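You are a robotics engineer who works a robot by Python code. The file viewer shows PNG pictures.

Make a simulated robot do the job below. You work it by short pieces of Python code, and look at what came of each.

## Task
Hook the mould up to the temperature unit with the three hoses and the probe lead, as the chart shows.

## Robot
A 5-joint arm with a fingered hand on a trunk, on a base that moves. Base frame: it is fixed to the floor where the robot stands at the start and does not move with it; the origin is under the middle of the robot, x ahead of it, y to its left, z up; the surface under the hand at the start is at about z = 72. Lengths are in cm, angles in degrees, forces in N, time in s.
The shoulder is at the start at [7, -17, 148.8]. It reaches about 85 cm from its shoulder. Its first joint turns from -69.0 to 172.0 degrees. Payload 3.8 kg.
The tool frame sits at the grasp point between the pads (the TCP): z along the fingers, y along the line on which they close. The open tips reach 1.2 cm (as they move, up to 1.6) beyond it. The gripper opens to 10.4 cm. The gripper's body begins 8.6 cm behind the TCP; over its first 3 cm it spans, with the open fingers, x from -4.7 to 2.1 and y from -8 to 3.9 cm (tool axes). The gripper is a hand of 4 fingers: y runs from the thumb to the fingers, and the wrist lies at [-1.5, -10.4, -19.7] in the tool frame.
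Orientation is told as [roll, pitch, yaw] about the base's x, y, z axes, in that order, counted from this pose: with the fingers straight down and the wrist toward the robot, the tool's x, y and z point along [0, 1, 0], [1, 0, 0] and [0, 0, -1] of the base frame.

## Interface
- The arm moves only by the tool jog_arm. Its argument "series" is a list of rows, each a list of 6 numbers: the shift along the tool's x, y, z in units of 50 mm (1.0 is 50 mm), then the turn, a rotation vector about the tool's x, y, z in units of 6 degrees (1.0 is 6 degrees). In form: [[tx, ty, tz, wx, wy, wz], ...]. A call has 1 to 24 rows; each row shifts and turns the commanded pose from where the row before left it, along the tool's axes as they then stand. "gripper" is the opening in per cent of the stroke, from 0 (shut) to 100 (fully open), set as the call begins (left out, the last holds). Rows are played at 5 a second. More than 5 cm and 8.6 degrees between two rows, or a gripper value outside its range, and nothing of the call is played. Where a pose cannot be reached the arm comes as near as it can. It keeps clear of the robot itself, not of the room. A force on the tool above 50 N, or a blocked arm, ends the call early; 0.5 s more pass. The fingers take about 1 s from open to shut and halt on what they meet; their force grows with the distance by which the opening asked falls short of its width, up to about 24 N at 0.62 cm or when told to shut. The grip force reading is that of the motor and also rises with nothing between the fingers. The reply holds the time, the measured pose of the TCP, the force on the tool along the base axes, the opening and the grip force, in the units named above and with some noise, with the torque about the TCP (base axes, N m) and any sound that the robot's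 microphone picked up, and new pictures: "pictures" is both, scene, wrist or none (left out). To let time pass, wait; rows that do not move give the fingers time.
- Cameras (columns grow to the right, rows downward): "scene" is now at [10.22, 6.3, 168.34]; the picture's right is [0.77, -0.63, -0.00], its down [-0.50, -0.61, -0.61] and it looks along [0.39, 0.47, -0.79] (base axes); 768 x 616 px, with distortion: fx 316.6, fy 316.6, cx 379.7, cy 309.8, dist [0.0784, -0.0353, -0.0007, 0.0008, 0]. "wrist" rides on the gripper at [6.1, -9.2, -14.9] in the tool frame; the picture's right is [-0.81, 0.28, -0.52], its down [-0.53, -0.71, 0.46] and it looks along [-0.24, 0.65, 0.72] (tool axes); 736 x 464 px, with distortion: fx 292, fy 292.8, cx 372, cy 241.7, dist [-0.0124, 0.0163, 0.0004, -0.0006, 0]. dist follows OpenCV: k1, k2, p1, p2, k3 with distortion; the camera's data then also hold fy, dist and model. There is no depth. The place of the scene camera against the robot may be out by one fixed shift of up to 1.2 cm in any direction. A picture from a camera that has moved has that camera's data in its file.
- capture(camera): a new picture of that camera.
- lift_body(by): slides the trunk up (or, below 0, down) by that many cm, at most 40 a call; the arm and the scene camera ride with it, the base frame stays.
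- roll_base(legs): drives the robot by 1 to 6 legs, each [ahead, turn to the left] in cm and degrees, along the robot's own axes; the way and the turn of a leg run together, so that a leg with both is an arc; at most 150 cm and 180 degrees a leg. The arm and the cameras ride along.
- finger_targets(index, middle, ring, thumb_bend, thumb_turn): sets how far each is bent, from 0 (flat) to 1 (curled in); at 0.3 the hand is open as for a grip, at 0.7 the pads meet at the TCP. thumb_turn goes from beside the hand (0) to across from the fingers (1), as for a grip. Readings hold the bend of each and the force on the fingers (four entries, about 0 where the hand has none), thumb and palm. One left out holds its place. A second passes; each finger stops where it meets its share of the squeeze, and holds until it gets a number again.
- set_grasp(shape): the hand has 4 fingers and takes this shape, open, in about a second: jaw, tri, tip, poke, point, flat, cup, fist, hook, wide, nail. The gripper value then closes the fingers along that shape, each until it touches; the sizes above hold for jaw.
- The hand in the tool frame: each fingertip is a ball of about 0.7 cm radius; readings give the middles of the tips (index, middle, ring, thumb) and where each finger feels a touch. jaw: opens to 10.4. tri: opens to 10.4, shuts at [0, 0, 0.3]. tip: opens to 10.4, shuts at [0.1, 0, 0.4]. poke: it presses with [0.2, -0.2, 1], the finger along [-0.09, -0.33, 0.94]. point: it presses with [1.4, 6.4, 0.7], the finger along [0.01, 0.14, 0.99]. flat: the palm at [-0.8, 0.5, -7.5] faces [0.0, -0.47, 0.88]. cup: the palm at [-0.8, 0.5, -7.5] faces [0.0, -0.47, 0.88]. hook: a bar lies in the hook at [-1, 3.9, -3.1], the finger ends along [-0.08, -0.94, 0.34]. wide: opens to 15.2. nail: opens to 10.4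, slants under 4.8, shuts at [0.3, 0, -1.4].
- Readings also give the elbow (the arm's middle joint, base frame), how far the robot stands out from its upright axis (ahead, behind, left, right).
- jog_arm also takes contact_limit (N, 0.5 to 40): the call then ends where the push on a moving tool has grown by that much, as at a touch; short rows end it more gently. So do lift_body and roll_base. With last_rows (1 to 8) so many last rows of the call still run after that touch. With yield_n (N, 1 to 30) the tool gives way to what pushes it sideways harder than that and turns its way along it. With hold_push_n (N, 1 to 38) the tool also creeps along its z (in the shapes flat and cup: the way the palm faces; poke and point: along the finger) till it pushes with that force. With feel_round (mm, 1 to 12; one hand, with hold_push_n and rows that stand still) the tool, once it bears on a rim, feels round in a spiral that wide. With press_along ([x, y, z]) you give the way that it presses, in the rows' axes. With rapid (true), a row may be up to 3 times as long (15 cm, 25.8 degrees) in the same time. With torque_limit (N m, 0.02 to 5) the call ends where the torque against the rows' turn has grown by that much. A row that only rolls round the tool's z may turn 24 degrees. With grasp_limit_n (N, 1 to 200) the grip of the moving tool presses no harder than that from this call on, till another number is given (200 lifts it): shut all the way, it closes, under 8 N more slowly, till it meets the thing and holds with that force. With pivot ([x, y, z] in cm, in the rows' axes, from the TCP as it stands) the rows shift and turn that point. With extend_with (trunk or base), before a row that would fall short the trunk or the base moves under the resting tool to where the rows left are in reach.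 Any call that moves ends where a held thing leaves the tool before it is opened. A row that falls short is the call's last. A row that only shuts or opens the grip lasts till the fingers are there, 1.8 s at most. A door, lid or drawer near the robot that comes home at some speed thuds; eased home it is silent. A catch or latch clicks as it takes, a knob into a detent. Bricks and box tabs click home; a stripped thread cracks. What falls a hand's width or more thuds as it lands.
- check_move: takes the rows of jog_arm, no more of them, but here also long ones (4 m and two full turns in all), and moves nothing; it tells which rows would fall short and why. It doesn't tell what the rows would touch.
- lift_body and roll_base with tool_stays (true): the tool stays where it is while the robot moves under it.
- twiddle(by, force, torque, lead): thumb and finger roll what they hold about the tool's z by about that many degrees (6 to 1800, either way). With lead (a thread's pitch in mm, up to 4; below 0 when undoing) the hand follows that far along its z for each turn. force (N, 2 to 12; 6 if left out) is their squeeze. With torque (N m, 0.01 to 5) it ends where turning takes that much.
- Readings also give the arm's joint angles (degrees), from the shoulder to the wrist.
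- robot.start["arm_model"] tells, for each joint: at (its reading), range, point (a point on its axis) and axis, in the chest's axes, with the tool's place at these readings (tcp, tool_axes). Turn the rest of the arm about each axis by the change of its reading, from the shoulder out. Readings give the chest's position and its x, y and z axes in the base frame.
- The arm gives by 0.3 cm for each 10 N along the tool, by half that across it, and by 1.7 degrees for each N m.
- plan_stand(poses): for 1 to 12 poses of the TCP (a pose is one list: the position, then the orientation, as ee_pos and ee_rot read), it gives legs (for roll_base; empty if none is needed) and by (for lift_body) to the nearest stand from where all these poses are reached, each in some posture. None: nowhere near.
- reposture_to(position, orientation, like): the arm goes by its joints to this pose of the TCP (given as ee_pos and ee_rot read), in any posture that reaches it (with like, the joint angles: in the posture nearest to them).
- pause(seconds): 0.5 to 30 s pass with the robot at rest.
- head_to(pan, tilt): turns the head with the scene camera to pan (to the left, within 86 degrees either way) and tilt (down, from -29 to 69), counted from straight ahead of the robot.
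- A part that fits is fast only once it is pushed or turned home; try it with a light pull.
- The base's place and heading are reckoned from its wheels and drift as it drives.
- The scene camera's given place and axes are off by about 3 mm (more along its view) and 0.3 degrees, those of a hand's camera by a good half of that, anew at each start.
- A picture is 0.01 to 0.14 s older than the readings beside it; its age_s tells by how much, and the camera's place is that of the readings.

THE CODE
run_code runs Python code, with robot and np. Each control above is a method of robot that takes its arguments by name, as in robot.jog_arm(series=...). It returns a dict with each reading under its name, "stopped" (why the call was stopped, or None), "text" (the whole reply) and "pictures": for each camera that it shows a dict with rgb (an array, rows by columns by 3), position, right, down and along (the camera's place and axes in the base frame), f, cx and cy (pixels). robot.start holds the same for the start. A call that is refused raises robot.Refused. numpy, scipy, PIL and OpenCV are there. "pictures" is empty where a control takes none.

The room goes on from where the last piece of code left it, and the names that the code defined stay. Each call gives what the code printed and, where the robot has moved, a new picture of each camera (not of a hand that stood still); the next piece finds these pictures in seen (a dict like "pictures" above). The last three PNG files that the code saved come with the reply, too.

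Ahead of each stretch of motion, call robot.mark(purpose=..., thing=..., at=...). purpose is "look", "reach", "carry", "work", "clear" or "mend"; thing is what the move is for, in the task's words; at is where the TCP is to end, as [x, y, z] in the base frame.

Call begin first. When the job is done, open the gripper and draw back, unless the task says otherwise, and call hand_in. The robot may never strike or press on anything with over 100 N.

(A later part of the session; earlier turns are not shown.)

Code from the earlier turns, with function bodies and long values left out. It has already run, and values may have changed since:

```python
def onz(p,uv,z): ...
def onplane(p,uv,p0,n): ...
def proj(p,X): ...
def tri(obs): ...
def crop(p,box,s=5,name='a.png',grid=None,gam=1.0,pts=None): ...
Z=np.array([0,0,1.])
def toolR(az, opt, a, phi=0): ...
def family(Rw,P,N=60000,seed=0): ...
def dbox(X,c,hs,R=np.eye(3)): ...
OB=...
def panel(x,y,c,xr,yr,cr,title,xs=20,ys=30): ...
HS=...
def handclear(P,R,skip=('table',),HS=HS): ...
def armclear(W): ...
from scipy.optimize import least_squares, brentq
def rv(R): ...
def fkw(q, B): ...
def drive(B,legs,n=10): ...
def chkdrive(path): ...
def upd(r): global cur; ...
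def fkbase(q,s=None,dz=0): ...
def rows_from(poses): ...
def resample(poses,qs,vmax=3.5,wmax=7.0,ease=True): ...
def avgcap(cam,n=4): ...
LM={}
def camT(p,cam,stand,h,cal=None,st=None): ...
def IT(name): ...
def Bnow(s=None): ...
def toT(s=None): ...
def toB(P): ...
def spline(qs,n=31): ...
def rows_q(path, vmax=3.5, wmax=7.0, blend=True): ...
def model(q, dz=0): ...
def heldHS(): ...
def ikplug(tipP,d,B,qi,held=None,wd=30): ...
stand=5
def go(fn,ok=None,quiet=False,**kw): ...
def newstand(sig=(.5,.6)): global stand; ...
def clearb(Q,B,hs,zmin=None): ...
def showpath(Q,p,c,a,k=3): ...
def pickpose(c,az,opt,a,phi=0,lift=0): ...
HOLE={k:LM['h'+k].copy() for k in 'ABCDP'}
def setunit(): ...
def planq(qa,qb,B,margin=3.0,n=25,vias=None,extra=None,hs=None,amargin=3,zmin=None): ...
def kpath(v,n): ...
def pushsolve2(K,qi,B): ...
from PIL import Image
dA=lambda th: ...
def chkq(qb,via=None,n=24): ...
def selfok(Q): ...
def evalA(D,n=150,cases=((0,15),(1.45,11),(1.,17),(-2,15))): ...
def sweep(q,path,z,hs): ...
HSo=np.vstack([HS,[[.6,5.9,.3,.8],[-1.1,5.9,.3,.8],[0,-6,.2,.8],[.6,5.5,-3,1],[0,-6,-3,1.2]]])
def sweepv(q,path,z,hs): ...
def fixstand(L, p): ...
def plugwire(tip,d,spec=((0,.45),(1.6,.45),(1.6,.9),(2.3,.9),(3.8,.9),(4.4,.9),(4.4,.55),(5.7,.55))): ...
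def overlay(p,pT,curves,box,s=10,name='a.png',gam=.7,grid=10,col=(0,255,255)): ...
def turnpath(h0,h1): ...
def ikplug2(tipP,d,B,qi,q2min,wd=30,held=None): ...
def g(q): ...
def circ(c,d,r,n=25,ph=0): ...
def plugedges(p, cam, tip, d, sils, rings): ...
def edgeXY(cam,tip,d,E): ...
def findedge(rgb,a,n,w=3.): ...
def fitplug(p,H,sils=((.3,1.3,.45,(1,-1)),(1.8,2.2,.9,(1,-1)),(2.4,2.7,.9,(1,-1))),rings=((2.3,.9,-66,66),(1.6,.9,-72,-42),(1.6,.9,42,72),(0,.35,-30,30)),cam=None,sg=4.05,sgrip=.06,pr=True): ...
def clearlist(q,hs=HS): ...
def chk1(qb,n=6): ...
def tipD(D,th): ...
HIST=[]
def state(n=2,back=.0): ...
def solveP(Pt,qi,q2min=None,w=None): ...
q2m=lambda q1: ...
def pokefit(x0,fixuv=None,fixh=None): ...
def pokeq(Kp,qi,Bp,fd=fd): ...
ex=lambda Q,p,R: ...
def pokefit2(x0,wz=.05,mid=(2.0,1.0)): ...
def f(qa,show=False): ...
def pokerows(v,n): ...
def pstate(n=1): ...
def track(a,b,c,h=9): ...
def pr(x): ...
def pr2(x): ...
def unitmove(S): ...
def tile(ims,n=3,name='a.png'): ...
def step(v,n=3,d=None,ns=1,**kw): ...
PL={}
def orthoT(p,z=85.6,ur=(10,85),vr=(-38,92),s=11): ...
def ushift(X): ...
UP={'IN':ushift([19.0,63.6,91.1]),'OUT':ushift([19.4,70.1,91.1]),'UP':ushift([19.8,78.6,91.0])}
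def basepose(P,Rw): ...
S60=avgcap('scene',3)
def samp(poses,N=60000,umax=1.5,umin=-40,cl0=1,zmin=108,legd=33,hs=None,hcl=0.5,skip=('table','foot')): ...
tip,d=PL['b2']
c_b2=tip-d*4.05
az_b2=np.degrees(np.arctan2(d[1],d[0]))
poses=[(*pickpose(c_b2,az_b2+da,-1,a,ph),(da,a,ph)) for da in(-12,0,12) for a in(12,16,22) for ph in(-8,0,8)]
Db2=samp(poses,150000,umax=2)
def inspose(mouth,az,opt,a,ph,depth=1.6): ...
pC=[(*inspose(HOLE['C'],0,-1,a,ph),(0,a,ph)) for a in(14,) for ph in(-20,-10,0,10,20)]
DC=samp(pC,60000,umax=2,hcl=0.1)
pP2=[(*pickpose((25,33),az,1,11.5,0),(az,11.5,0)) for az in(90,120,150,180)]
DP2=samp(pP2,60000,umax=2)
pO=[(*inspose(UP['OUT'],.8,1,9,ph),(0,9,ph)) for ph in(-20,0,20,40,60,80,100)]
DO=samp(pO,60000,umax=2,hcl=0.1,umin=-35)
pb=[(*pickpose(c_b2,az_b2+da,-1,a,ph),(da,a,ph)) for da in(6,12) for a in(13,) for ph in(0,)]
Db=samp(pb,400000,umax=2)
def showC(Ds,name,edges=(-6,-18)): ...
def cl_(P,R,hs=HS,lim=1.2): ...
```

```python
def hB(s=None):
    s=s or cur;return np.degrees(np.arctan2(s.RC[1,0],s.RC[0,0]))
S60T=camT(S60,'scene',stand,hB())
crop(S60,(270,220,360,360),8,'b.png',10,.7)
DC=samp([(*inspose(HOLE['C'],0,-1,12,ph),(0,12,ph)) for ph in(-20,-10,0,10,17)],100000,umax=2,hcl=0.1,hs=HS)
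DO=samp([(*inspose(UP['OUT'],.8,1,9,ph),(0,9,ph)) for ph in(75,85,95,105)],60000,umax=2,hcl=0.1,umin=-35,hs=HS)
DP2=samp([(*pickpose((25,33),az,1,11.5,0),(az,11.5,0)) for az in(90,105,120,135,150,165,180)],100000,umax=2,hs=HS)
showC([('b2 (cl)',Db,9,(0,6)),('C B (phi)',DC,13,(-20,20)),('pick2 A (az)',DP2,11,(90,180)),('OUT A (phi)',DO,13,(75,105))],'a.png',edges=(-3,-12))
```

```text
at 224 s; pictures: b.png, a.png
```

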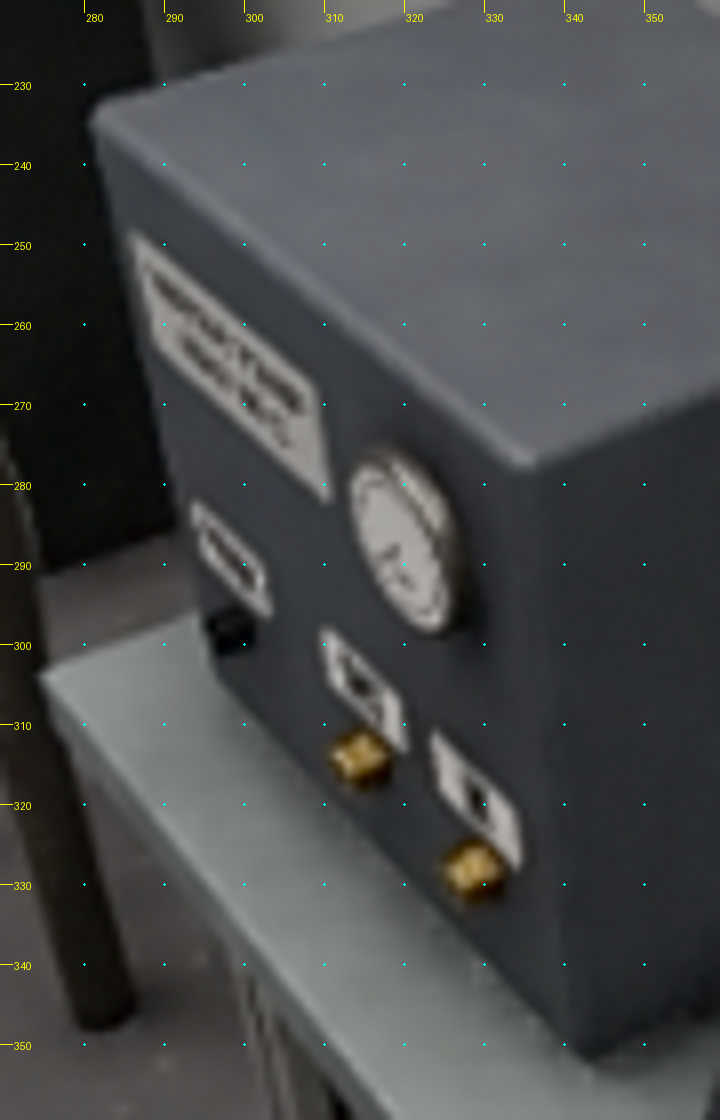

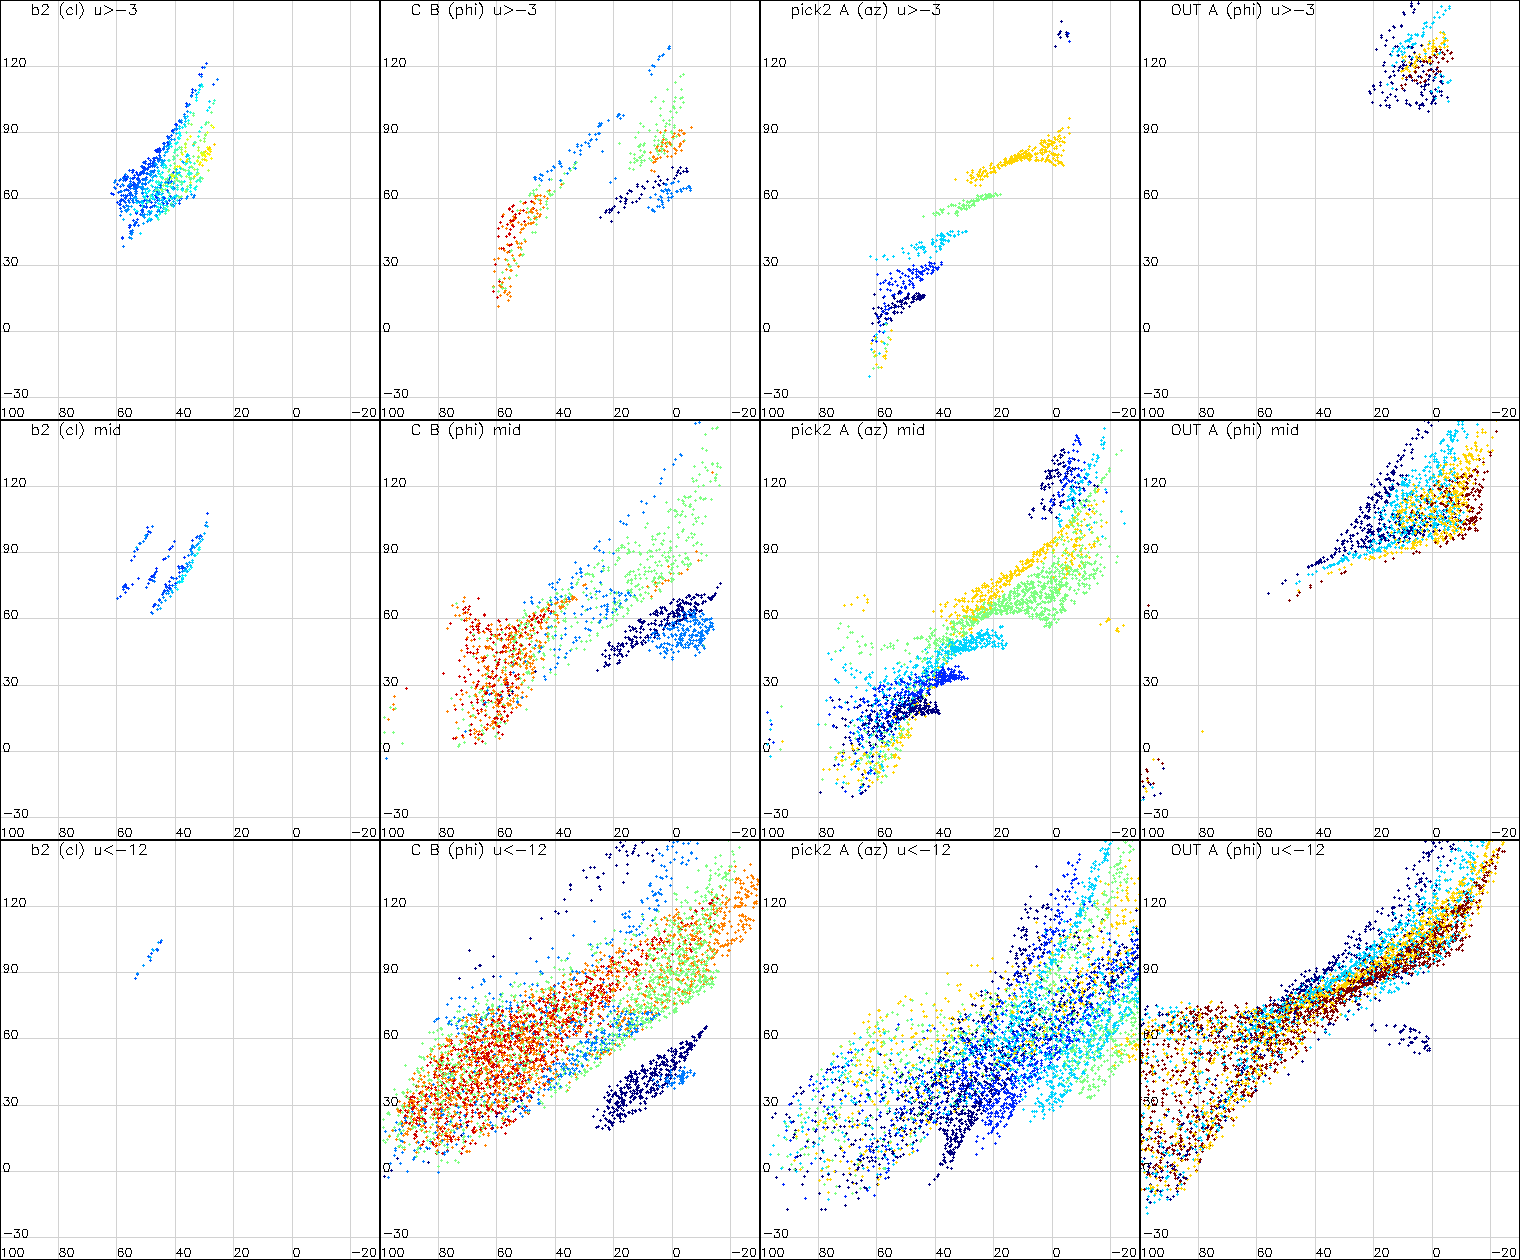

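```python
g_=onplane(S60T,(319,288),[20.1,0,0],[1,0,0]);print('gauge',g_,[onplane(S60T,x,[20.1,0,0],[1,0,0]).round(1) for x in((313.2,282),(325.5,294),(316,277.5),(323,298.5))])
print([onplane(S60T,x,[20.1,0,0],[1,0,0]).round(1) for x in((327.5,328.7),(313.5,314.5),(297,299))])
def cond(D,opt,a):
    # joint degrees needed per cm of tip shift and per degree of plug turn
    o=[]
    for x in D:
        B=x[:4];q=x[4:9];p,R,pts,axs=fkw(q,B);aa=np.radians(a);d=R@np.array([opt*np.cos(aa),0,np.sin(aa)]);tp=p+R@[0,0,.35]+4.05*d
        e1=np.cross(Z,d);e2=np.cross(d,e1)
        J=np.vstack([np.radians(np.cross(axs,tp-pts)).T,axs@e1,axs@e2]);Ji=np.linalg.inv(J);ph=(axs@d)@Ji
        o.append([np.linalg.norm(Ji[:,:3],2),np.linalg.norm(Ji[:,3:],2),np.linalg.norm(ph[:3]),np.linalg.norm(ph[3:])])
    return np.array(o)
def best(D,opt,a,ur,vr,n=14,key=None):
    D=D[(D[:,0]>ur[0])&(D[:,0]<ur[1])&(D[:,1]>vr[0])&(D[:,1]<vr[1])]
    if not len(D): print('none');return
    c=cond(D,opt,a);sc=np.minimum(D[:,9],4)-.3*c[:,0]-.3*c[:,1]
    for i in np.argsort(-sc)[:n]: print(D[i,:4].round(1),D[i,4:9].round(0),'cl %.1f hand %.1f'%(D[i,9],D[i,10]),D[i,11:],c[i].round(1))
print('C near pick');best(DC,-1,12,(-3,2),(25,45),6)
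print('C home');best(DC,-1,12,(-14,-3),(-5,20),10)
print('OUT home');best(DO,1,9,(-14,-3),(-5,20),6)
```

```text
gauge [ 20.1   63.1  103.96] [array([ 20.1,  65.5, 104.1]), array([ 20.1,  60.4, 104. ]), array([ 20.1,  63.8, 106.2]), array([ 20.1,  61.9, 102. ])]
[array([20.1, 61.8, 93.4]), array([20.1, 68.5, 93. ]), array([20.1, 77.6, 92.1])]
C near pick
[  1.3  35.  147.1  81.9] [-54.  38. 114. -33.  23.] cl 4.8 hand 0.9 [  0.  12. -10.] [4.5 3.1 1.4 1.1]
[ -0.7  32.5 145.9  84.4] [-55.  44. 114. -34.  32.] cl 4.9 hand 0.9 [  0.  12. -10.] [4.9 2.7 1.4 0.7]
[  1.7  32.6 146.   83.9] [-53.  39. 116. -37.  26.] cl 3.9 hand 0.9 [  0.  12. -10.] [4.6 3.  1.3 1. ]
[ -1.4  28.4 145.2  89.1] [-54.  48. 114. -36.  40.] cl 4.9 hand 0.9 [  0.  12. -10.] [5.3 2.6 1.3 0.5]
[ -0.5  25.3 144.8  92.9] [-53.  49. 114. -39.  43.] cl 4.9 hand 0.9 [  0.  12. -10.] [5.4 2.6 1.2 0.5]
[ -0.7  38.6 145.4  76.9] [-58.  45. 115. -30.  26.] cl 4.9 hand 0.9 [  0.  12. -10.] [5.2 2.8 1.8 0.8]
C home
[ -8.   18.6 131.7  46.4] [  19.   -5.  100. -100.  -49.] cl 5.7 hand 0.9 [  0.  12. -20.] [3.4 2.1 1.7 1.2]
[ -6.6  19.8 136.   46.5] [ 13.  -5.  99. -93. -49.] cl 6.8 hand 0.9 [  0.  12. -20.] [3.4 2.1 1.6 1.2]
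[ -5.9  18.5 134.1  49. ] [ 14.  -4. 102. -97. -46.] cl 5.9 hand 0.9 [  0.  12. -20.] [3.3 2.2 1.7 1.3]
[-10.   18.8 131.6  43.6] [ 22.  -6.  96. -98. -51.] cl 6.7 hand 0.9 [  0.  12. -20.] [3.5 2.  1.5 1.2]
[ -7.4  17.  131.1  48.7] [  19.   -4.  101. -101.  -46.] cl 4.6 hand 0.9 [  0.  12. -20.] [3.4 2.2 1.7 1.3]
[ -7.1  19.7 139.1  45.5] [ 13.  -5.  93. -87. -50.] cl 6.9 hand 0.9 [  0.  12. -20.] [3.6 2.1 1.5 1.2]
[ -8.3  15.6 130.6  48.9] [  22.   -4.   97. -100.  -46.] cl 4.7 hand 0.9 [  0.  12. -20.] [3.5 2.2 1.7 1.3]
[ -7.1  17.7 137.8  48. ] [ 15.  -4.  93. -88. -47.] cl 6.9 hand 0.9 [  0.  12. -20.] [3.6 2.2 1.6 1.3]
[ -8.8  17.9 136.7  45.5] [ 18.  -5.  91. -89. -50.] cl 6.9 hand 0.9 [  0.  12. -20.] [3.7 2.1 1.5 1.2]
[ -7.5  14.6 130.9  50.9] [  22.   -3.   98. -100.  -44.] cl 4.1 hand 0.9 [  0.  12. -20.] [3.5 2.3 1.8 1.4]
OUT home
[ -7.   14.9 142.7 116.1] [ -23.   35.  100.  -50. -125.] cl 4.8 hand 0.6 [ 0.  9. 75.] [3.8 2.3 1.1 0.8]
[ -7.2  15.5 142.6 113.5] [ -21.   32.  100.  -51. -130.] cl 4.8 hand 0.6 [ 0.  9. 75.] [3.6 2.4 1.1 1. ]
[ -6.5  14.5 142.  118.6] [ -25.   38.  101.  -51. -120.] cl 4.8 hand 0.6 [ 0.  9. 75.] [3.9 2.2 1.  0.7]
[ -3.2   9.  144.9 123.1] [ -16.   34.   88.  -48. -123.] cl 4.8 hand 0.6 [ 0.  9. 75.] [4.  2.1 1.  0.8]
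[ -5.1  11.  144.2 124.7] [ -24.   39.   93.  -47. -115.] cl 4.8 hand 0.6 [ 0.  9. 75.] [4.1 2.  0.9 0.6]
[ -8.3  14.7 144.7 115.3] [ -21.   33.   94.  -46. -128.] cl 4.8 hand 0.6 [ 0.  9. 75.] [3.9 2.3 1.  0.9]
at 224 s; pictures: none, as the robot has not moved
```

```python
OB['gauge']=(np.array([20.8,64.8,102.4]),np.array([1.0,2.8,2.8]),np.eye(3))
def pickfit(c,az,opt,uvh,qi,z0,a0=13,w=(.15,.5,.8),zdes=None,wz=0,lift=0):
    # best pick from a stand: variables q, trunk z, (da,a,phi)
    def f(x):
        P,Rw=pickpose(c,az+x[6],opt,x[7],x[8],lift);p,R=fkw(x[:5],[uvh[0],uvh[1],x[5],uvh[2]])[:2]
        return np.r_[20*(p-P),400*rv(R@Rw.T),w[0]*x[6],w[1]*(x[7]-a0),w[2]*x[8],wz*(x[5]-(zdes or 0)),3*max(0,-62-x[0])]
    s=least_squares(f,np.r_[qi,z0,0,a0,0]);x=s.x;B=[uvh[0],uvh[1],x[5],uvh[2]]
    return x,armclear(fkw(x[:5],B)[2][None])[0],np.linalg.norm(s.fun[:6])/20
def insfit(mouth,az,opt,a,B,qi,depth=1.6):
    aa=np.radians(a);d=np.array([opt*np.cos(aa),0,np.sin(aa)]);H=dict(d=d,tip=np.array([0,0,.35])+4.05*d,opt=opt)
    q,e,ph=ikplug(np.array(mouth)+dA(az)*depth,dA(az),B,qi,H);p,R,W,_=fkw(q,B)
    return q,e,ph,armclear(W[None])[0],handclear(p,R,('foot',),HS)
for u in(0,1.2):
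  for v in(30,33,36):
    for h in(72,78,84):
        x,cl,e=pickfit(c_b2,az_b2,-1,(u,v,h),[-58,46,72,-39,118],145,zdes=143,wz=.5)
        s='%g %g %g  '%(u,v,h)+str(x.round(0))+' cl %.1f e %.2f |'%(cl,e)
        for z in(142,148):
            q,e,ph,ca,ch=insfit(HOLE['C'],0,-1,11,[u,v,z,h],[-54,39,115,-35,26]);s+=' z%d %s ph %.0f cl %.1f %.1f'%(z,q.round(0),ph,ca,ch)+(' BAD' if e>.02 else '')
        print(s)
```

```text
0 30 72  [-60.  57.  82. -41. 120. 143.  14.  12.   1.] cl 3.5 e 0.01 | z142 [-48.  40. 116. -20.  21.] ph 9 cl -1.3 0.8 z148 [-42.  28.  93.  12.  12.] ph 23 cl -2.1 -0.1
0 30 78  [-62.  53.  77. -38. 125. 144.  12.  12.   1.] cl 3.7 e 0.00 | z142 [-52.  46. 120. -32.  30.] ph -1 cl 0.4 0.8 z148 [-46.  34. 105. -16.  18.] ph 5 cl 0.7 0.8
0 30 84  [-62.  48.  70. -35. 127. 146.  10.  12.   1.] cl 3.7 e 0.00 | z142 [-56.  52. 122. -39.  40.] ph -9 cl 4.0 0.8 z148 [-49.  38. 108. -27.  26.] ph -4 cl 2.9 0.8
0 33 72  [-62.  57.  79. -38. 123. 143.  11.  12.   1.] cl 3.6 e 0.00 | z142 [-52.  44. 119. -25.  24.] ph 3 cl -0.3 0.8 z148 [-47.  32.  99.   1.  14.] ph 14 cl -0.3 0.6
0 33 78  [-62.  51.  72. -35. 125. 145.   9.  12.   1.] cl 3.7 e 0.00 | z142 [-56.  49. 122. -35.  32.] ph -6 cl 2.7 0.8 z148 [-50.  36. 107. -19.  20.] ph 0 cl 2.1 0.8
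0 33 84  [-62.  46.  66. -31. 128. 146.   8.  12.   1.] cl 3.7 e 0.00 | z142 [-60.  54. 123. -40.  42.] ph -13 cl 5.2 0.8 z148 [-53.  39. 109. -28.  27.] ph -8 cl 4.4 0.8
0 36 72  [-62.  55.  74. -34. 123. 144.   9.  12.   1.] cl 3.5 e 0.00 | z142 [-56.  48. 121. -29.  27.] ph -3 cl 1.7 0.8 z148 [-50.  35. 103.  -6.  15.] ph 8 cl 1.5 0.8
0 36 78  [-62.  50.  68. -31. 126. 145.   7.  12.   0.] cl 3.6 e 0.00 | z142 [-60.  52. 123. -37.  35.] ph -11 cl 4.8 0.8 z148 [-53.  38. 108. -22.  21.] ph -4 cl 3.8 0.8
0 36 84  [-62.  45.  61. -27. 128. 146.   6.  13.   0.] cl 3.5 e 0.00 | z142 [-64.  57. 124. -42.  44.] ph -17 cl 6.0 0.8 z148 [-56.  40. 110. -30.  28.] ph -11 cl 5.0 0.8
1.2 30 72  [-61.  57.  84. -43. 121. 143.  12.  12.   1.] cl 3.9 e 0.00 | z142 [-49.  38. 117. -20.  19.] ph 9 cl -1.4 0.8 z148 [-43.  27.  94.  12.  11.] ph 24 cl -2.3 -0.1
1.2 30 78  [-62.  52.  79. -40. 125. 145.  10.  12.   1.] cl 4.0 e 0.00 | z142 [-51.  43. 121. -34.  27.] ph -1 cl -0.1 0.8 z148 [-46.  32. 106. -17.  16.] ph 4 cl 0.5 0.8
1.2 30 84  [-62.  47.  72. -37. 128. 146.   9.  12.   1.] cl 4.0 e 0.00 | z142 [-55.  49. 123. -41.  37.] ph -8 cl 3.2 0.8 z148 [-49.  36. 109. -29.  24.] ph -5 cl 2.7 0.8
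1.2 33 72  [-62.  56.  80. -40. 123. 144.  10.  12.   1.] cl 3.9 e 0.00 | z142 [-52.  42. 120. -25.  21.] ph 3 cl -0.6 0.8 z148 [-47.  30. 100.   1.  12.] ph 15 cl -0.5 0.5
1.2 33 78  [-62.  50.  74. -37. 125. 145.   8.  12.   1.] cl 4.0 e 0.00 | z142 [-55.  46. 123. -36.  29.] ph -6 cl 2.1 0.8 z148 [-50.  34. 108. -21.  18.] ph -0 cl 1.9 0.8
1.2 33 84  [-62.  45.  68. -33. 128. 146.   6.  13.   1.] cl 4.0 e 0.00 | z142 [-59.  51. 124. -42.  39.] ph -12 cl 5.2 0.8 z148 [-52.  37. 111. -30.  25.] ph -8 cl 4.4 0.8
1.2 36 72  [-62.  54.  76. -36. 123. 144.   8.  12.   1.] cl 3.9 e 0.00 | z142 [-56.  45. 122. -30.  24.] ph -2 cl 1.3 0.8 z148 [-51.  33. 104.  -6.  13.] ph 8 cl 1.4 0.8
1.2 36 78  [-62.  49.  70. -33. 126. 145.   6.  13.   0.] cl 3.9 e 0.00 | z142 [-59.  49. 124. -38.  32.] ph -10 cl 4.2 0.8 z148 [-53.  36. 110. -23.  19.] ph -4 cl 3.6 0.8
1.2 36 84  [-62.  44.  63. -29. 129. 146.   5.  13.   0.] cl 3.9 e 0.00 | z142 [-63.  53. 125. -43.  40.] ph -16 cl 5.9 0.8 z148 [-56.  38. 111. -31.  26.] ph -12 cl 5.0 0.8
at 224 s; pictures: none, as the robot has not moved
```

```python
S3T=IT('S3')
print('cable foot',onz(S60T,(283,347),0).round(0),onz(S3T,(288,355),0).round(0),'grey foot',onz(S60T,(251,330),0).round(0),onz(S3T,(251,341),0).round(0))
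# epipolar match of the brown cable
c3=np.array([(0,178),(60,177),(120,180),(160,188),(190,207),(220,237),(250,272),(270,305),(288,355)],float)
c6=np.array([(0,96),(50,106),(100,119),(150,138),(185,168),(215,205),(245,245),(268,285),(283,347)],float)
from scipy.interpolate import interp1d
f3=interp1d(np.arange(9),c3,axis=0)
for uv in c6:
    r_=[(np.abs(np.array(tri([(S60T,uv),(S3T,f3(t))])[1])).sum(),t) for t in np.linspace(0,8,161)];e,t=min(r_);print(uv,tri([(S60T,uv),(S3T,f3(t))])[0].round(0),round(e,1))
B=Bnow();P,R=toT();print(P,R[:,2])
q_1=solveP(P-2.2*R[:,2]+[-.25,0,0],cur.q,q2m);q_2=solveP(P-5.5*R[:,2]+[-1.5,0,.8],q_1,q2m);q_3=solveP(np.array([27,47,100.]),q_2+[-10,4,25,-10,-4],q2m)
pathR=spline([cur.q,q_1,q_2,q_3],31)
for q in pathR[::2]: print(q.round(0),model(q)[0].round(1),np.degrees(rv(model(q)[1]@R.T)).round(0),clearlist(q))
```

```text
cable foot [ 33. 156.   0.] [ 31. 156.   0.] grey foot [ 23. 183.   0.] [ 21. 182.   0.]
[ 0. 96.] [-20. 156. 131.] 6.0
[ 50. 106.] [-11. 160. 126.] 0.7
[100. 119.] [ -1. 162. 121.] 0.0
[150. 138.] [ 11. 166. 114.] 0.4
[185. 168.] [ 24. 212.  91.] 0.0
[215. 205.] [ 21. 147.  94.] 0.0
[245. 245.] [ 32. 169.  64.] 0.0
[268. 285.] [ -32. -106.  224.] 0.0
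[283. 347.] [ 36. 170. -14.] 0.0
[37.15 57.33 89.86] [ 0.15  0.86 -0.48]
[ 48.  -9.  62. -87. 155.] [37.1 57.3 89.9] [ 0. -0. -0.] {'unit': (0.34, 30), 'mould': (2.16, 0), 'table': (1.95, 13), 'nutB': (1.2, 5), 'probe': (2.21, 35), 'plugA': (-1.01, 10)}
[ 48.  -9.  63. -90. 155.] [36.9 56.5 90.3] [-2.  1.  0.] {'unit': (1.17, 30), 'mould': (2.41, 0), 'table': (2.5, 13), 'nutB': (1.4, 4), 'probe': (2.31, 35), 'plugA': (-0.09, 10)}
[ 48.  -9.  65. -94. 155.] [36.6 55.6 90.8] [-3.  2.  0.] {'unit': (2.01, 30), 'nutB': (1.64, 3), 'probe': (2.47, 34), 'plugA': (0.83, 10)}
[ 48.  -9.  67. -98. 155.] [36.3 54.7 91.4] [-5.  3.  0.] {'nutB': (2.0, 2), 'plugA': (1.57, 30)}
[  48.   -9.   69. -102.  155.] [35.8 53.9 92.1] [-7.  4.  1.] {'nutB': (2.45, 1), 'plugA': (2.48, 30)}
[  49.   -9.   70. -106.  155.] [35.3 53.1 92.8] [-8.  5.  1.] {}
[  49.   -9.   73. -109.  155.] [34.7 52.4 93.5] [-9.  5.  1.] {}
[  48.  -10.   75. -112.  155.] [34.  51.8 94.3] [-10.   6.   2.] {}
[  48.  -10.   78. -115.  155.] [33.2 51.2 95. ] [-10.   6.   3.] {}
[  47.  -11.   81. -117.  154.] [32.4 50.6 95.8] [-10.   6.   3.] {}
[  46.  -11.   84. -119.  154.] [31.5 50.1 96.5] [-9.  6.  4.] {}
[  45.  -12.   88. -121.  153.] [30.7 49.6 97.2] [-8.  6.  5.] {}
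[  44.  -12.   92. -123.  152.] [29.8 49.  97.9] [-7.  6.  6.] {}
[  42.  -13.   96. -124.  152.] [28.8 48.4 98.6] [-6.  6.  7.] {}
[  41.  -14.  100. -125.  151.] [27.9 47.8 99.3] [-4.  5.  7.] {}
[  40.  -15.  104. -127.  150.] [ 27.  47. 100.] [-2.  5.  8.] {}
at 224 s; pictures: none, as the robot has not moved
```

```python
w_=[1,1,1,2.2,1]
q_1=solveP(P-2.0*R[:,2]+[-.25,0,0],cur.q,q2m,w_);q_2=solveP(P-5.0*R[:,2]+[-2.2,0,.6],q_1,q2m,w_)
pathR=spline([cur.q,q_1,q_2],21)
for q in pathR[::4]: print(q.round(0),model(q)[0].round(1),clearlist(q))
qq=resample([fkbase(q) for q in pathR],pathR,1.3,4);rows=[[0]*6]*2+rows_from([fkbase(q) for q in qq])
t=robot.check_move(series=rows)['text'].split('\n')[0];print(len(rows),t)
assert 'every row' in t
robot.mark(purpose='clear',thing='black hose, plug at A',at=toB(model(q_2)[0]).round(1).tolist())
r=go('jog_arm',series=rows,gripper=24,grasp_limit_n=8);HELD=None
print(cur.q,toT()[0])
```

```text
[ 48.  -9.  62. -87. 155.] [37.1 57.3 89.9] {'unit': (0.34, 30), 'mould': (2.16, 0), 'table': (1.95, 13), 'nutB': (1.2, 5), 'probe': (2.21, 35), 'plugA': (-1.01, 10)}
[ 46.  -9.  67. -88. 155.] [36.9 56.4 90.4] {'unit': (1.27, 30), 'mould': (2.36, 0), 'table': (2.39, 13), 'nutB': (1.37, 4), 'probe': (2.4, 35), 'plugA': (-0.13, 10)}
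[ 43.  -9.  72. -90. 155.] [36.6 55.5 90.9] {'unit': (2.2, 30), 'nutB': (1.69, 3), 'plugA': (0.73, 10)}
[ 41. -10.  77. -91. 155.] [35.9 54.7 91.5] {'nutB': (2.29, 2), 'plugA': (1.5, 10)}
[ 38. -10.  83. -92. 155.] [35.1 53.9 92.1] {'plugA': (2.24, 10)}
[ 36. -11.  88. -93. 155.] [34.2 53.  92.9] {}
8 every row is in reach
[jog_arm] stopped None; time_s 227.0; ee_pos [20.75, 59.02, 92.7]; ee_rot [11.8, 68.4, -74.4]; force [-0.7, -0.1, 0.3]; torque [0.0, 0.01, 0.01]
finger_gap 2.39; gripper_force 0.0; finger forces [0.1, 0.0, 0.1, 0.0, 0.0, 0.0]
fingertips [[0.98, 2.02, 0.49], [-0.97, 1.86, 0.38], [-2.49, -0.72, -5.53], [0.03, -2.01, 0.34]]
joint angles [35.6, -10.9, 0.0, 88.1, 0.0, -93.3, 154.9]; chest position [-11.18, -1.52, 121.68]; 
  >> joints allow a turn about the tool's z of: [0.0, 0.0]
[ 35.6 -10.9  88.1 -93.3 154.9] [34.08 52.97 92.7 ]
at 227 s; pictures: scene, wrist
```

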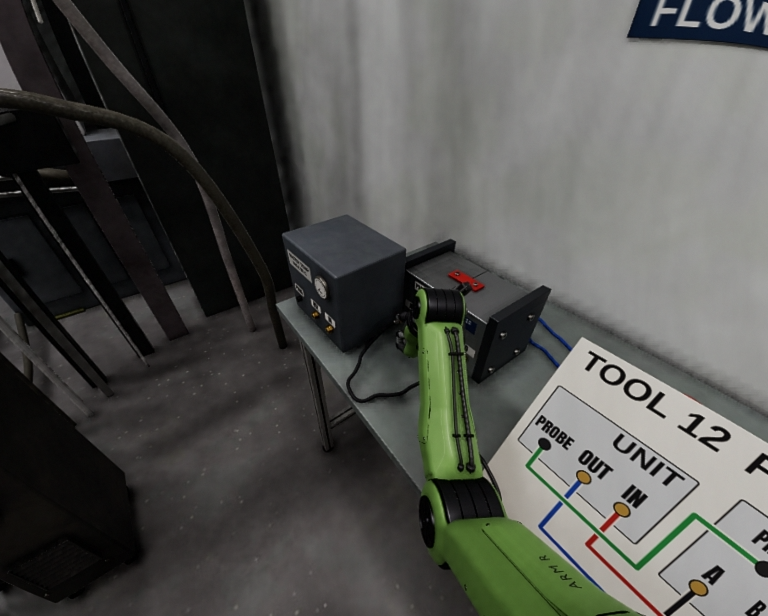

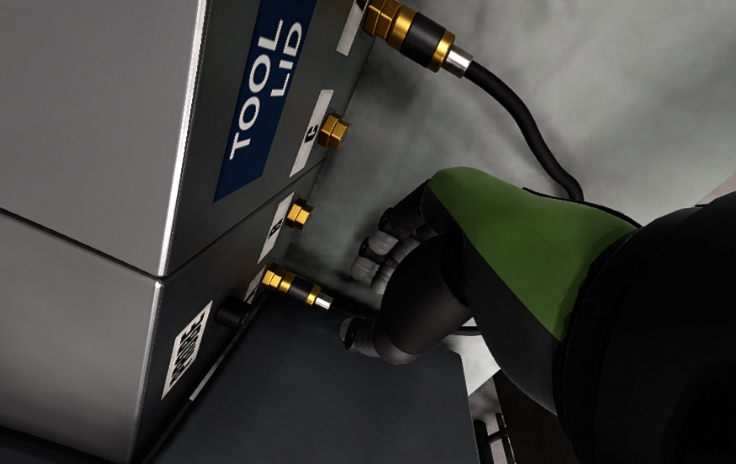

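```python
def legs2(B0,tgt,mode='as'):
    # arc then straight ('as') or straight then arc ('sa') or two arcs ('aa')
    dh=tgt[2]-B0[2]
    mk={'as':lambda x:[[x[0],dh],[x[1],0]],'sa':lambda x:[[x[0],0],[x[1],dh]],'aa':lambda x:[[x[0],x[1]],[x[0],dh-x[1]]]}[mode]
    s=least_squares(lambda x:drive(B0,mk(x),30)[-1,:2]-tgt[:2],[10,5]);return np.round(mk(s.x),2).tolist()
B=Bnow();B0=B[[0,1,3]];tg=np.array([1,34.5,80.])
for m in('as','sa','aa'): L=legs2(B0,tg,m);print(m,L,chkdrive(drive(B0,L)))
L=legs2(B0,tg,'as')
print([round(min(sweepv(cur.q,np.array([B0]),z,HS)[0][0],9),1) for z in np.arange(121.7,149,3)])
print([x.min().round(1) for x in sweepv(cur.q,drive(B0,L),148.6,HS)])
```

```text
as [[28.0, 27.0], [7.39, 0.0]] max u of body 14.1, nearest leg 45.1, min u -11.3
sa [[-7.39, 0.0], [42.51, 27.0]] max u of body 14.1, nearest leg 44.7, min u -15.8
aa [[17.66, 19.13], [17.66, 7.87]] max u of body 14.1, nearest leg 45.1, min u -11.3
[3.2, 4.4, 4.2, 4.8, 4.8, 5.0, 5.9, 7.1, 9, 9]
[8.8, 9.1]
at 227 s; pictures: none, as the robot has not moved
```

```python
Pp,Rp=pickpose(c_b2,az_b2+7,-1,13,0)
robot.mark(purpose='reach',thing='blue hose, first plug',at=toB(Pp).round(1).tolist())
r=go('lift_body',by=26.9,quiet=True);print(Bnow())
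r=go('roll_base',legs=L);newstand();print(Bnow())
r=go('head_to',pan=-72,tilt=58,quiet=True)
S61=avgcap('scene',3);S61T=camT(S61,'scene',stand,hB())
ks=['cTL','cTR','cBL','mTFR','mTBR','s1','s2','tabBL','tabBR','u1t','u2t','g1t','g2t','mBFR','bC','bD']
crop(S61,(0,0,768,616),2,'a.png',pts=proj(S61T,[LM[k] for k in ks]))
```

```text
[-11.27   1.83 148.27  53.  ]
[roll_base] stopped None; time_s 234.0; ee_pos [-5.19, 101.01, 119.87]; ee_rot [12.4, 68.7, -47.4]; force [0.7, 0.1, -0.5]; torque [-0.01, -0.02, -0.01]
finger_gap 2.39; gripper_force 0.0; finger forces [0.0, 0.0, 0.0, 0.0, 0.1, 0.0]
fingertips [[0.98, 2.02, 0.49], [-0.97, 1.86, 0.38], [-2.49, -0.72, -5.53], [0.03, -2.01, 0.34]]
joint angles [35.6, -10.9, 0.0, 88.5, 0.0, -93.4, 154.9]; chest position [-6.86, 32.48, 148.4]; 
[  0.95  33.77 148.4   79.51]
at 236 s; pictures: scene, wrist, a.png
```

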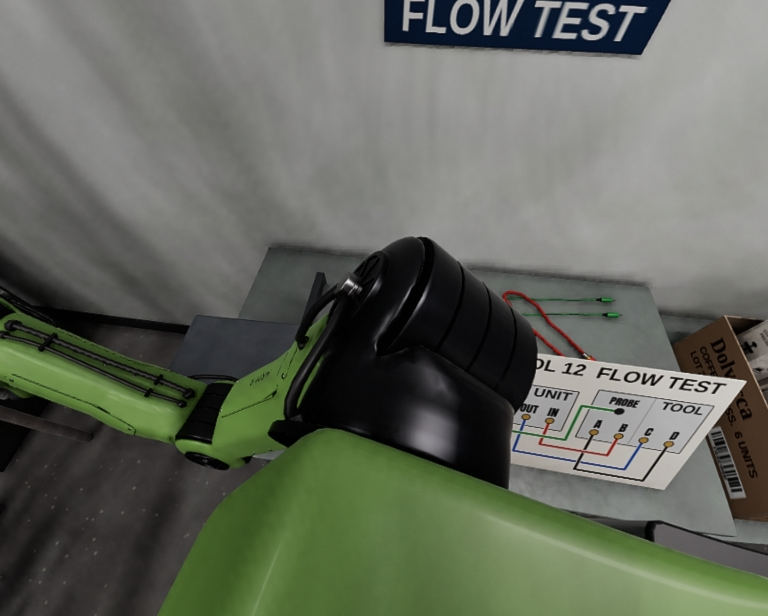

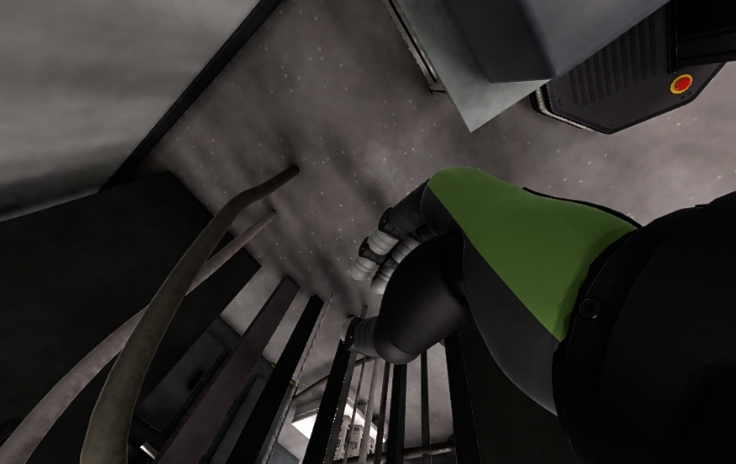

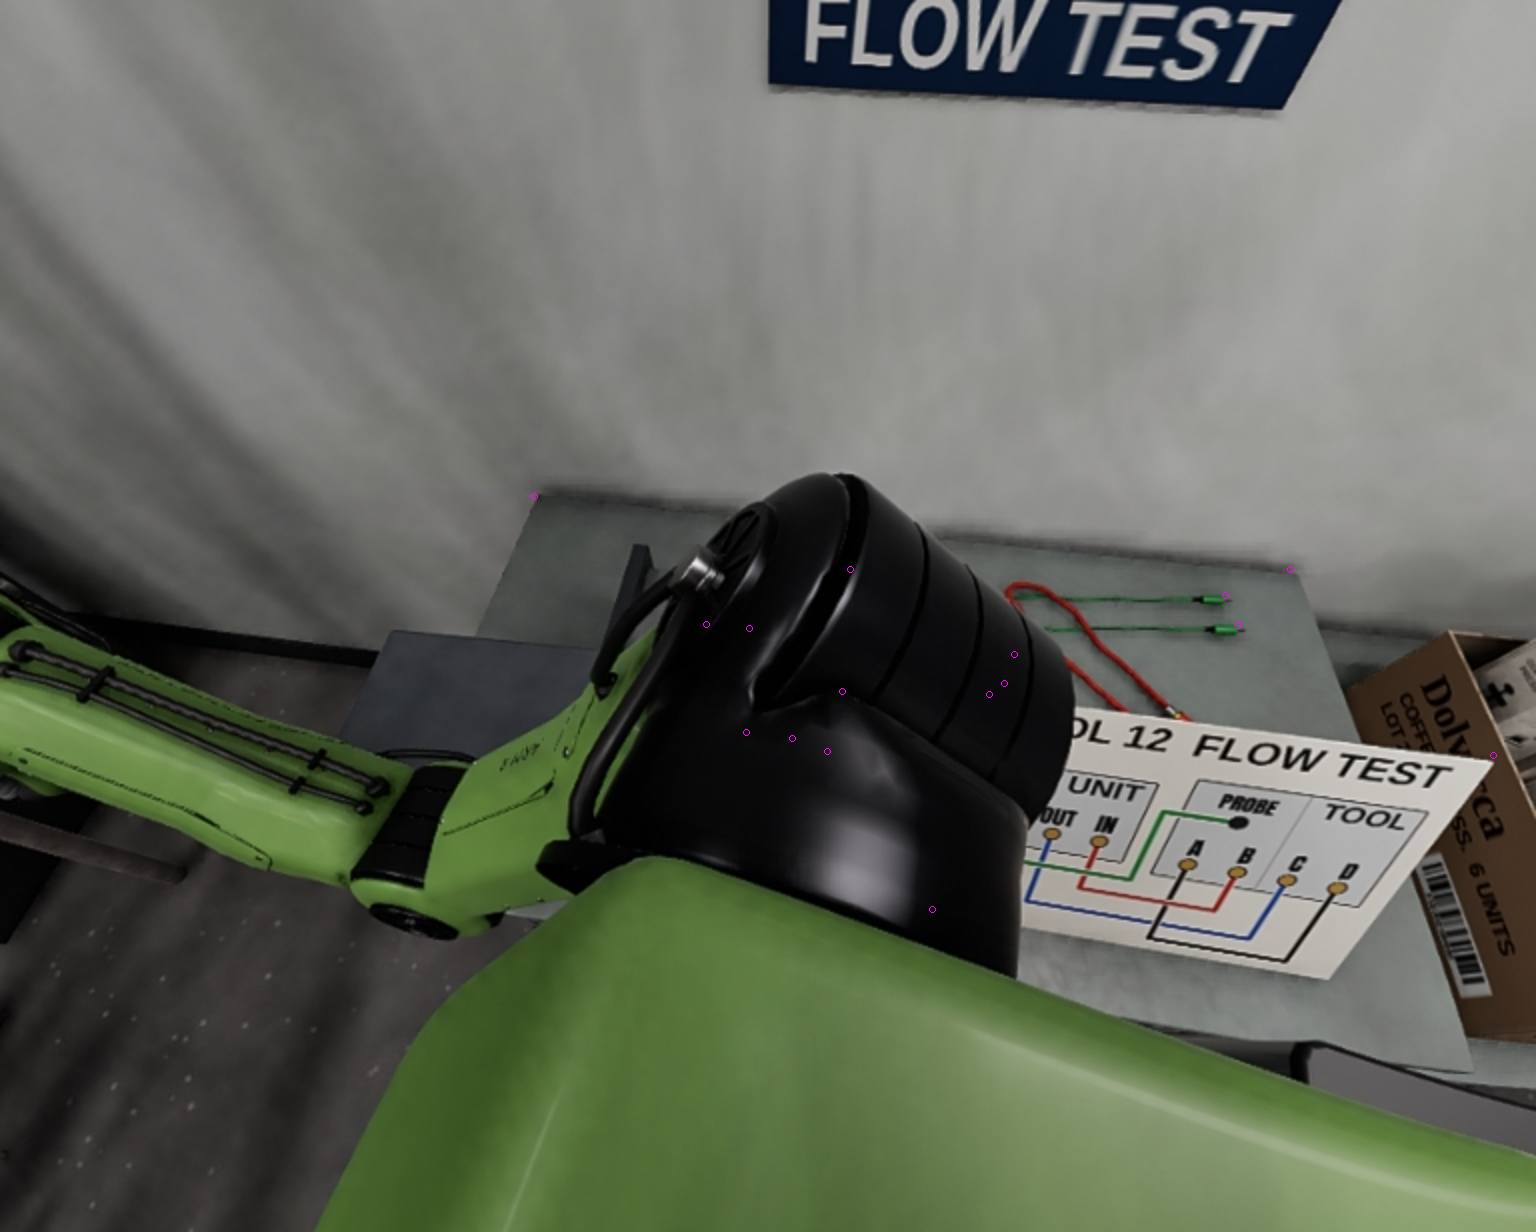

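```python
B=Bnow();x,cl,e=pickfit(c_b2,az_b2,-1,B[[0,1,3]],[-58,46,72,-39,118],145,zdes=143,wz=.4);print(x.round(1),cl,e)
qpk=x[:5];Pp,Rp=pickpose(c_b2,az_b2+x[6],-1,x[7],x[8])
qh=solveP(Pp+[-.5,0.3,7.0],qpk,w=[3,1,1,1,1]);print(qh.round(1),model(qh)[0],np.degrees(rv(model(qh)[1]@Rp.T)))
Q,p,c,a=planq(cur.q,qh,B,margin=7,n=31,hs=HS,amargin=6);showpath(Q,p,c,a,2)
rows,qq=rows_q(Q,4.6,8.2);print(len(rows))
print(robot.check_move(series=rows_from([fkbase(q) for q in Q[np.linspace(0,30,25).round().astype(int)]]))['text'][:600])
```

```text
[-62.   48.3  70.9 -34.5 126.4 145.7   6.9  12.4   0.5] 3.993688005516729 0.002684799016671616
[-66.6  52.3  84.4 -57.1 123.8] [59.74 13.57 93.37] [-13.26  -5.04   2.42]
    [ 36. -11.  88. -93. 155.] [ 19.  100.1 119.8] hand 13.6 arm 8.7
    [  35.   11.   93. -102.  147.] [ 39.8  93.8 120.3] hand 11.6 arm 8.0
    [  32.   28.  100. -108.  142.] [ 53.1  85.  124.4] hand 18.8 arm 10.9
    [  24.   39.  112. -112.  144.] [ 56.7  78.1 127. ] hand 22.4 arm 14.5
    [  10.   42.  126. -113.  151.] [ 52.7  73.4 124.9] hand 18.7 arm 13.7
    [  -7.   39.  141. -111.  158.] [ 44.7  67.8 119.7] hand 10.7 arm 8.0
    [ -25.   33.  151. -109.  162.] [ 36.9  60.  114.7] hand 4.5 arm 2.6
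    [ -41.   29.  155. -106.  158.] [ 32.1  51.4 110.2] hand 6.7 arm 5.7
    [ -53.   29.  149. -103.  143.] [ 30.8  41.8 104.7] hand 6.7 arm 9.7
    [ -59.   33.  135. -102.  121.] [34.  30.2 99.4] hand 3.5 arm 10.0
    [ -62.   40.  116. -100.   97.] [42.7 19.  98.1] hand 3.1 arm 3.8
    [-61.  49.  97. -97.  77.] [ 54.3  12.1 101.3] hand 4.2 arm 1.9
    [-60.  55.  83. -92.  69.] [ 63.6   9.7 105.3] hand 5.6 arm 5.1
    [-61.  58.  77. -83.  75.] [ 68.    9.4 105.1] hand 7.1 arm 6.6
    [-63.  56.  78. -71.  96.] [66.5 10.5 99.9] hand 8.1 arm 7.9
    [-67.  52.  84. -57. 124.] [59.8 13.5 93.4] hand 5.1 arm 3.7
45
would fall short: row 9, 10, 11, 12, 13, 14, 15, 16, 17, 18, 19, 20, 21, 22, 23, 24 (row 9: joint 3 at its end (1 is at the shoulder); short by 3.1 cm and 3.0 degrees; another posture of the arm reaches the last pose; with extend_with the robot looks for a place from which the rows are in reach)
fingertips at the last pose, as now bent (base frame): [[57.0, 27.6, 92.8], [57.0, 26.0, 93.6], [53.5, 26.7, 99.2], [53.1, 26.5, 92.8]]
at 236 s; pictures: scene, wrist
```

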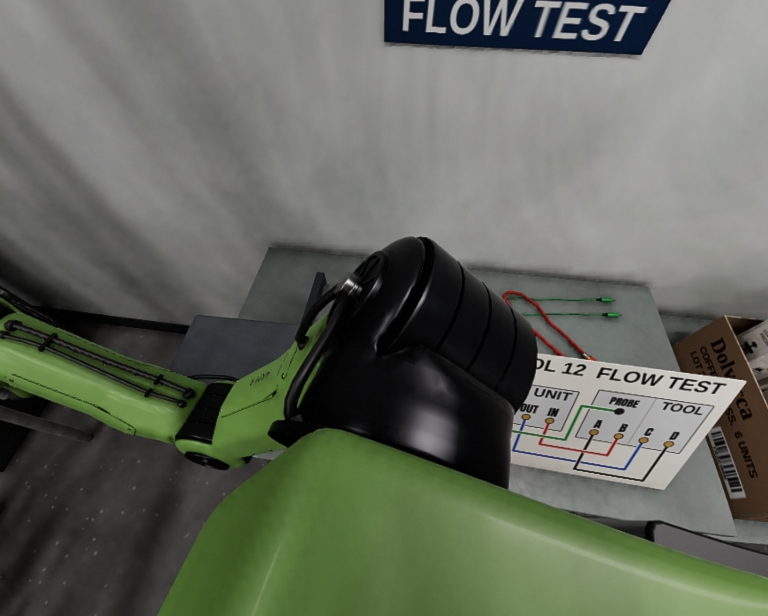

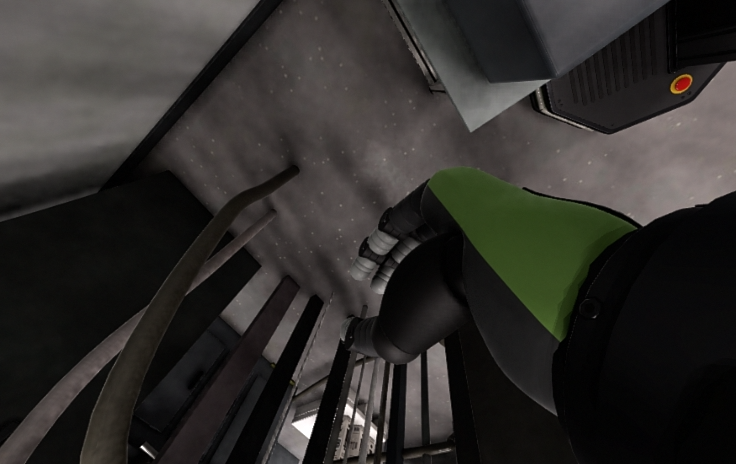

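```python
QL=np.array([[-63,168],[-13,143],[12,138],[-109,109],[-167,167]],float)
def solveQ(Pt,qi,w=None,dz=0,Rw=None,wr=0):
    B=Bnow();p0,R0=fkw(cur.q,B)[:2];dP=toT()[0]-p0+[0,0,dz];w=np.ones(5) if w is None else np.array(w)
    def f(q):
        p,R=fkw(q,B)[:2];return np.r_[20*(p+dP-Pt),.3*w*(q-qi),np.zeros(3) if Rw is None else wr*np.degrees(rv(R@Rw.T))]
    return least_squares(f,np.clip(qi,QL[:,0]+.01,QL[:,1]-.01),bounds=(QL[:,0],QL[:,1])).x
def plan2(qa,qb,B,margin=5.,amargin=5.,n=31,hs=None,vias=(None,),extra=None,wq=.15,wp=.7):
    hs=heldHS() if hs is None else hs;ts=np.linspace(0,1,n);qa=np.array(qa,float);qb=np.array(qb,float)
    bas=np.stack([np.sin(k*np.pi*ts) for k in(1,2,3)],1);lin=qa+(qb-qa)*ts[:,None]
    p0,_,c0,a0=clearb(np.array([qa,qb]),B,hs);lo=np.minimum(QL[:,0],np.minimum(qa,qb));hi=np.maximum(QL[:,1],np.maximum(qa,qb))
    def f(x,wc):
        Q=lin+bas@(x.reshape(3,5)*10);p,R,c,a=clearb(Q,B,hs)
        d=np.r_[0,np.cumsum(np.linalg.norm(np.diff(p,axis=0),axis=1))]
        need=np.minimum(margin,np.minimum(c0[0]+.5*d,c0[1]+.5*(d[-1]-d)));na=np.minimum(amargin,np.minimum(a0[0]+.2*d,a0[1]+.2*(d[-1]-d)))
        e=[np.diff(Q,axis=0).ravel()*wq,np.diff(p,axis=0).ravel()*wp,wc*np.clip(need-c,0,None),wc*np.clip(na-a,0,None),wc*np.clip(lo-Q,0,None).ravel(),wc*np.clip(Q-hi,0,None).ravel()]
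        if extra: e.append(np.ravel(extra(Q,p,R)))
        return np.concatenate(e)
    bs=None
    for v in vias:
        x=np.zeros(15)+1e-3
        if v is not None: x[:5]=(np.array(v)-(qa+qb)/2)/10
        for wc in(1,5): s=least_squares(f,x,args=(wc,),max_nfev=60);x=s.x
        if bs is None or s.cost<bs[0]: bs=(s.cost,x)
    Q=lin+bas@(bs[1].reshape(3,5)*10);p,R,c,a=clearb(Q,B,hs);return Q,p,c,a
def chkpath(Q):
    i=np.linspace(0,len(Q)-1,25);Qs=np.array([np.interp(i,np.arange(len(Q)),Q[:,k]) for k in range(5)]).T
    return robot.check_move(series=rows_from([fkbase(q) for q in Qs]))['text'].split('\n')[0][:300]
qh=solveQ(Pp+[.5,0.5,7.0],qpk,Rw=Rp,wr=.3);print(qh.round(1),model(qh)[0],np.degrees(rv(model(qh)[1]@Rp.T)))
Q,p,c,a=plan2(cur.q,qh,B,margin=7,amargin=7,hs=HS,vias=(None,[-20,70,110,-80,140],[-40,75,125,-70,140],[0,70,100,-90,140]));showpath(Q,p,c,a,2)
rows,qq=rows_q(Q,4.6,8.2);print(len(rows),chkpath(Q))
```

```text
[-63.   51.   82.5 -61.4 125.2] [60.75 13.77 93.35] [-13.64  -8.93  -2.12]
    [ 36. -11.  88. -93. 155.] [ 19.  100.1 119.8] hand 13.6 arm 8.7
    [  38.   -6.   89. -101.  151.] [ 23.4  98.4 119.9] hand 13.4 arm 8.6
    [  37.    0.   92. -107.  147.] [ 29.6  95.5 119.5] hand 11.8 arm 8.1
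    [  32.   10.   98. -109.  144.] [ 37.7  90.4 118.4] hand 8.9 arm 6.8
    [  21.   23.  108. -108.  141.] [ 46.   82.8 117.4] hand 9.4 arm 8.9
    [   6.   37.  119. -105.  139.] [ 51.6  74.3 117.4] hand 12.8 arm 11.4
    [ -11.   52.  127. -102.  137.] [ 53.5  66.9 117. ] hand 12.2 arm 12.0
    [ -28.   64.  131. -100.  136.] [ 54.5  60.1 114.9] hand 9.9 arm 17.0
    [ -42.   73.  128. -102.  134.] [ 57.4  52.5 112.2] hand 9.2 arm 15.1
    [ -52.   77.  119. -105.  132.] [ 62.9  43.8 111.2] hand 9.4 arm 13.9
    [ -59.   76.  106. -108.  130.] [ 68.7  34.2 112.5] hand 9.3 arm 10.5
    [ -62.   73.   93. -109.  128.] [ 72.2  24.6 114.5] hand 7.0 arm 7.0
    [ -63.   68.   83. -105.  126.] [ 72.9  16.4 114.2] hand 6.6 arm 6.0
    [-63.  62.  78. -95. 126.] [ 71.3  11.1 109.9] hand 7.6 arm 7.1
    [-63.  56.  79. -80. 125.] [ 67.5  10.1 102. ] hand 7.1 arm 7.8
    [-63.  51.  82. -61. 125.] [60.8 13.7 93.4] hand 5.5 arm 3.9
34 every row is in reach
at 236 s; pictures: scene, wrist
```

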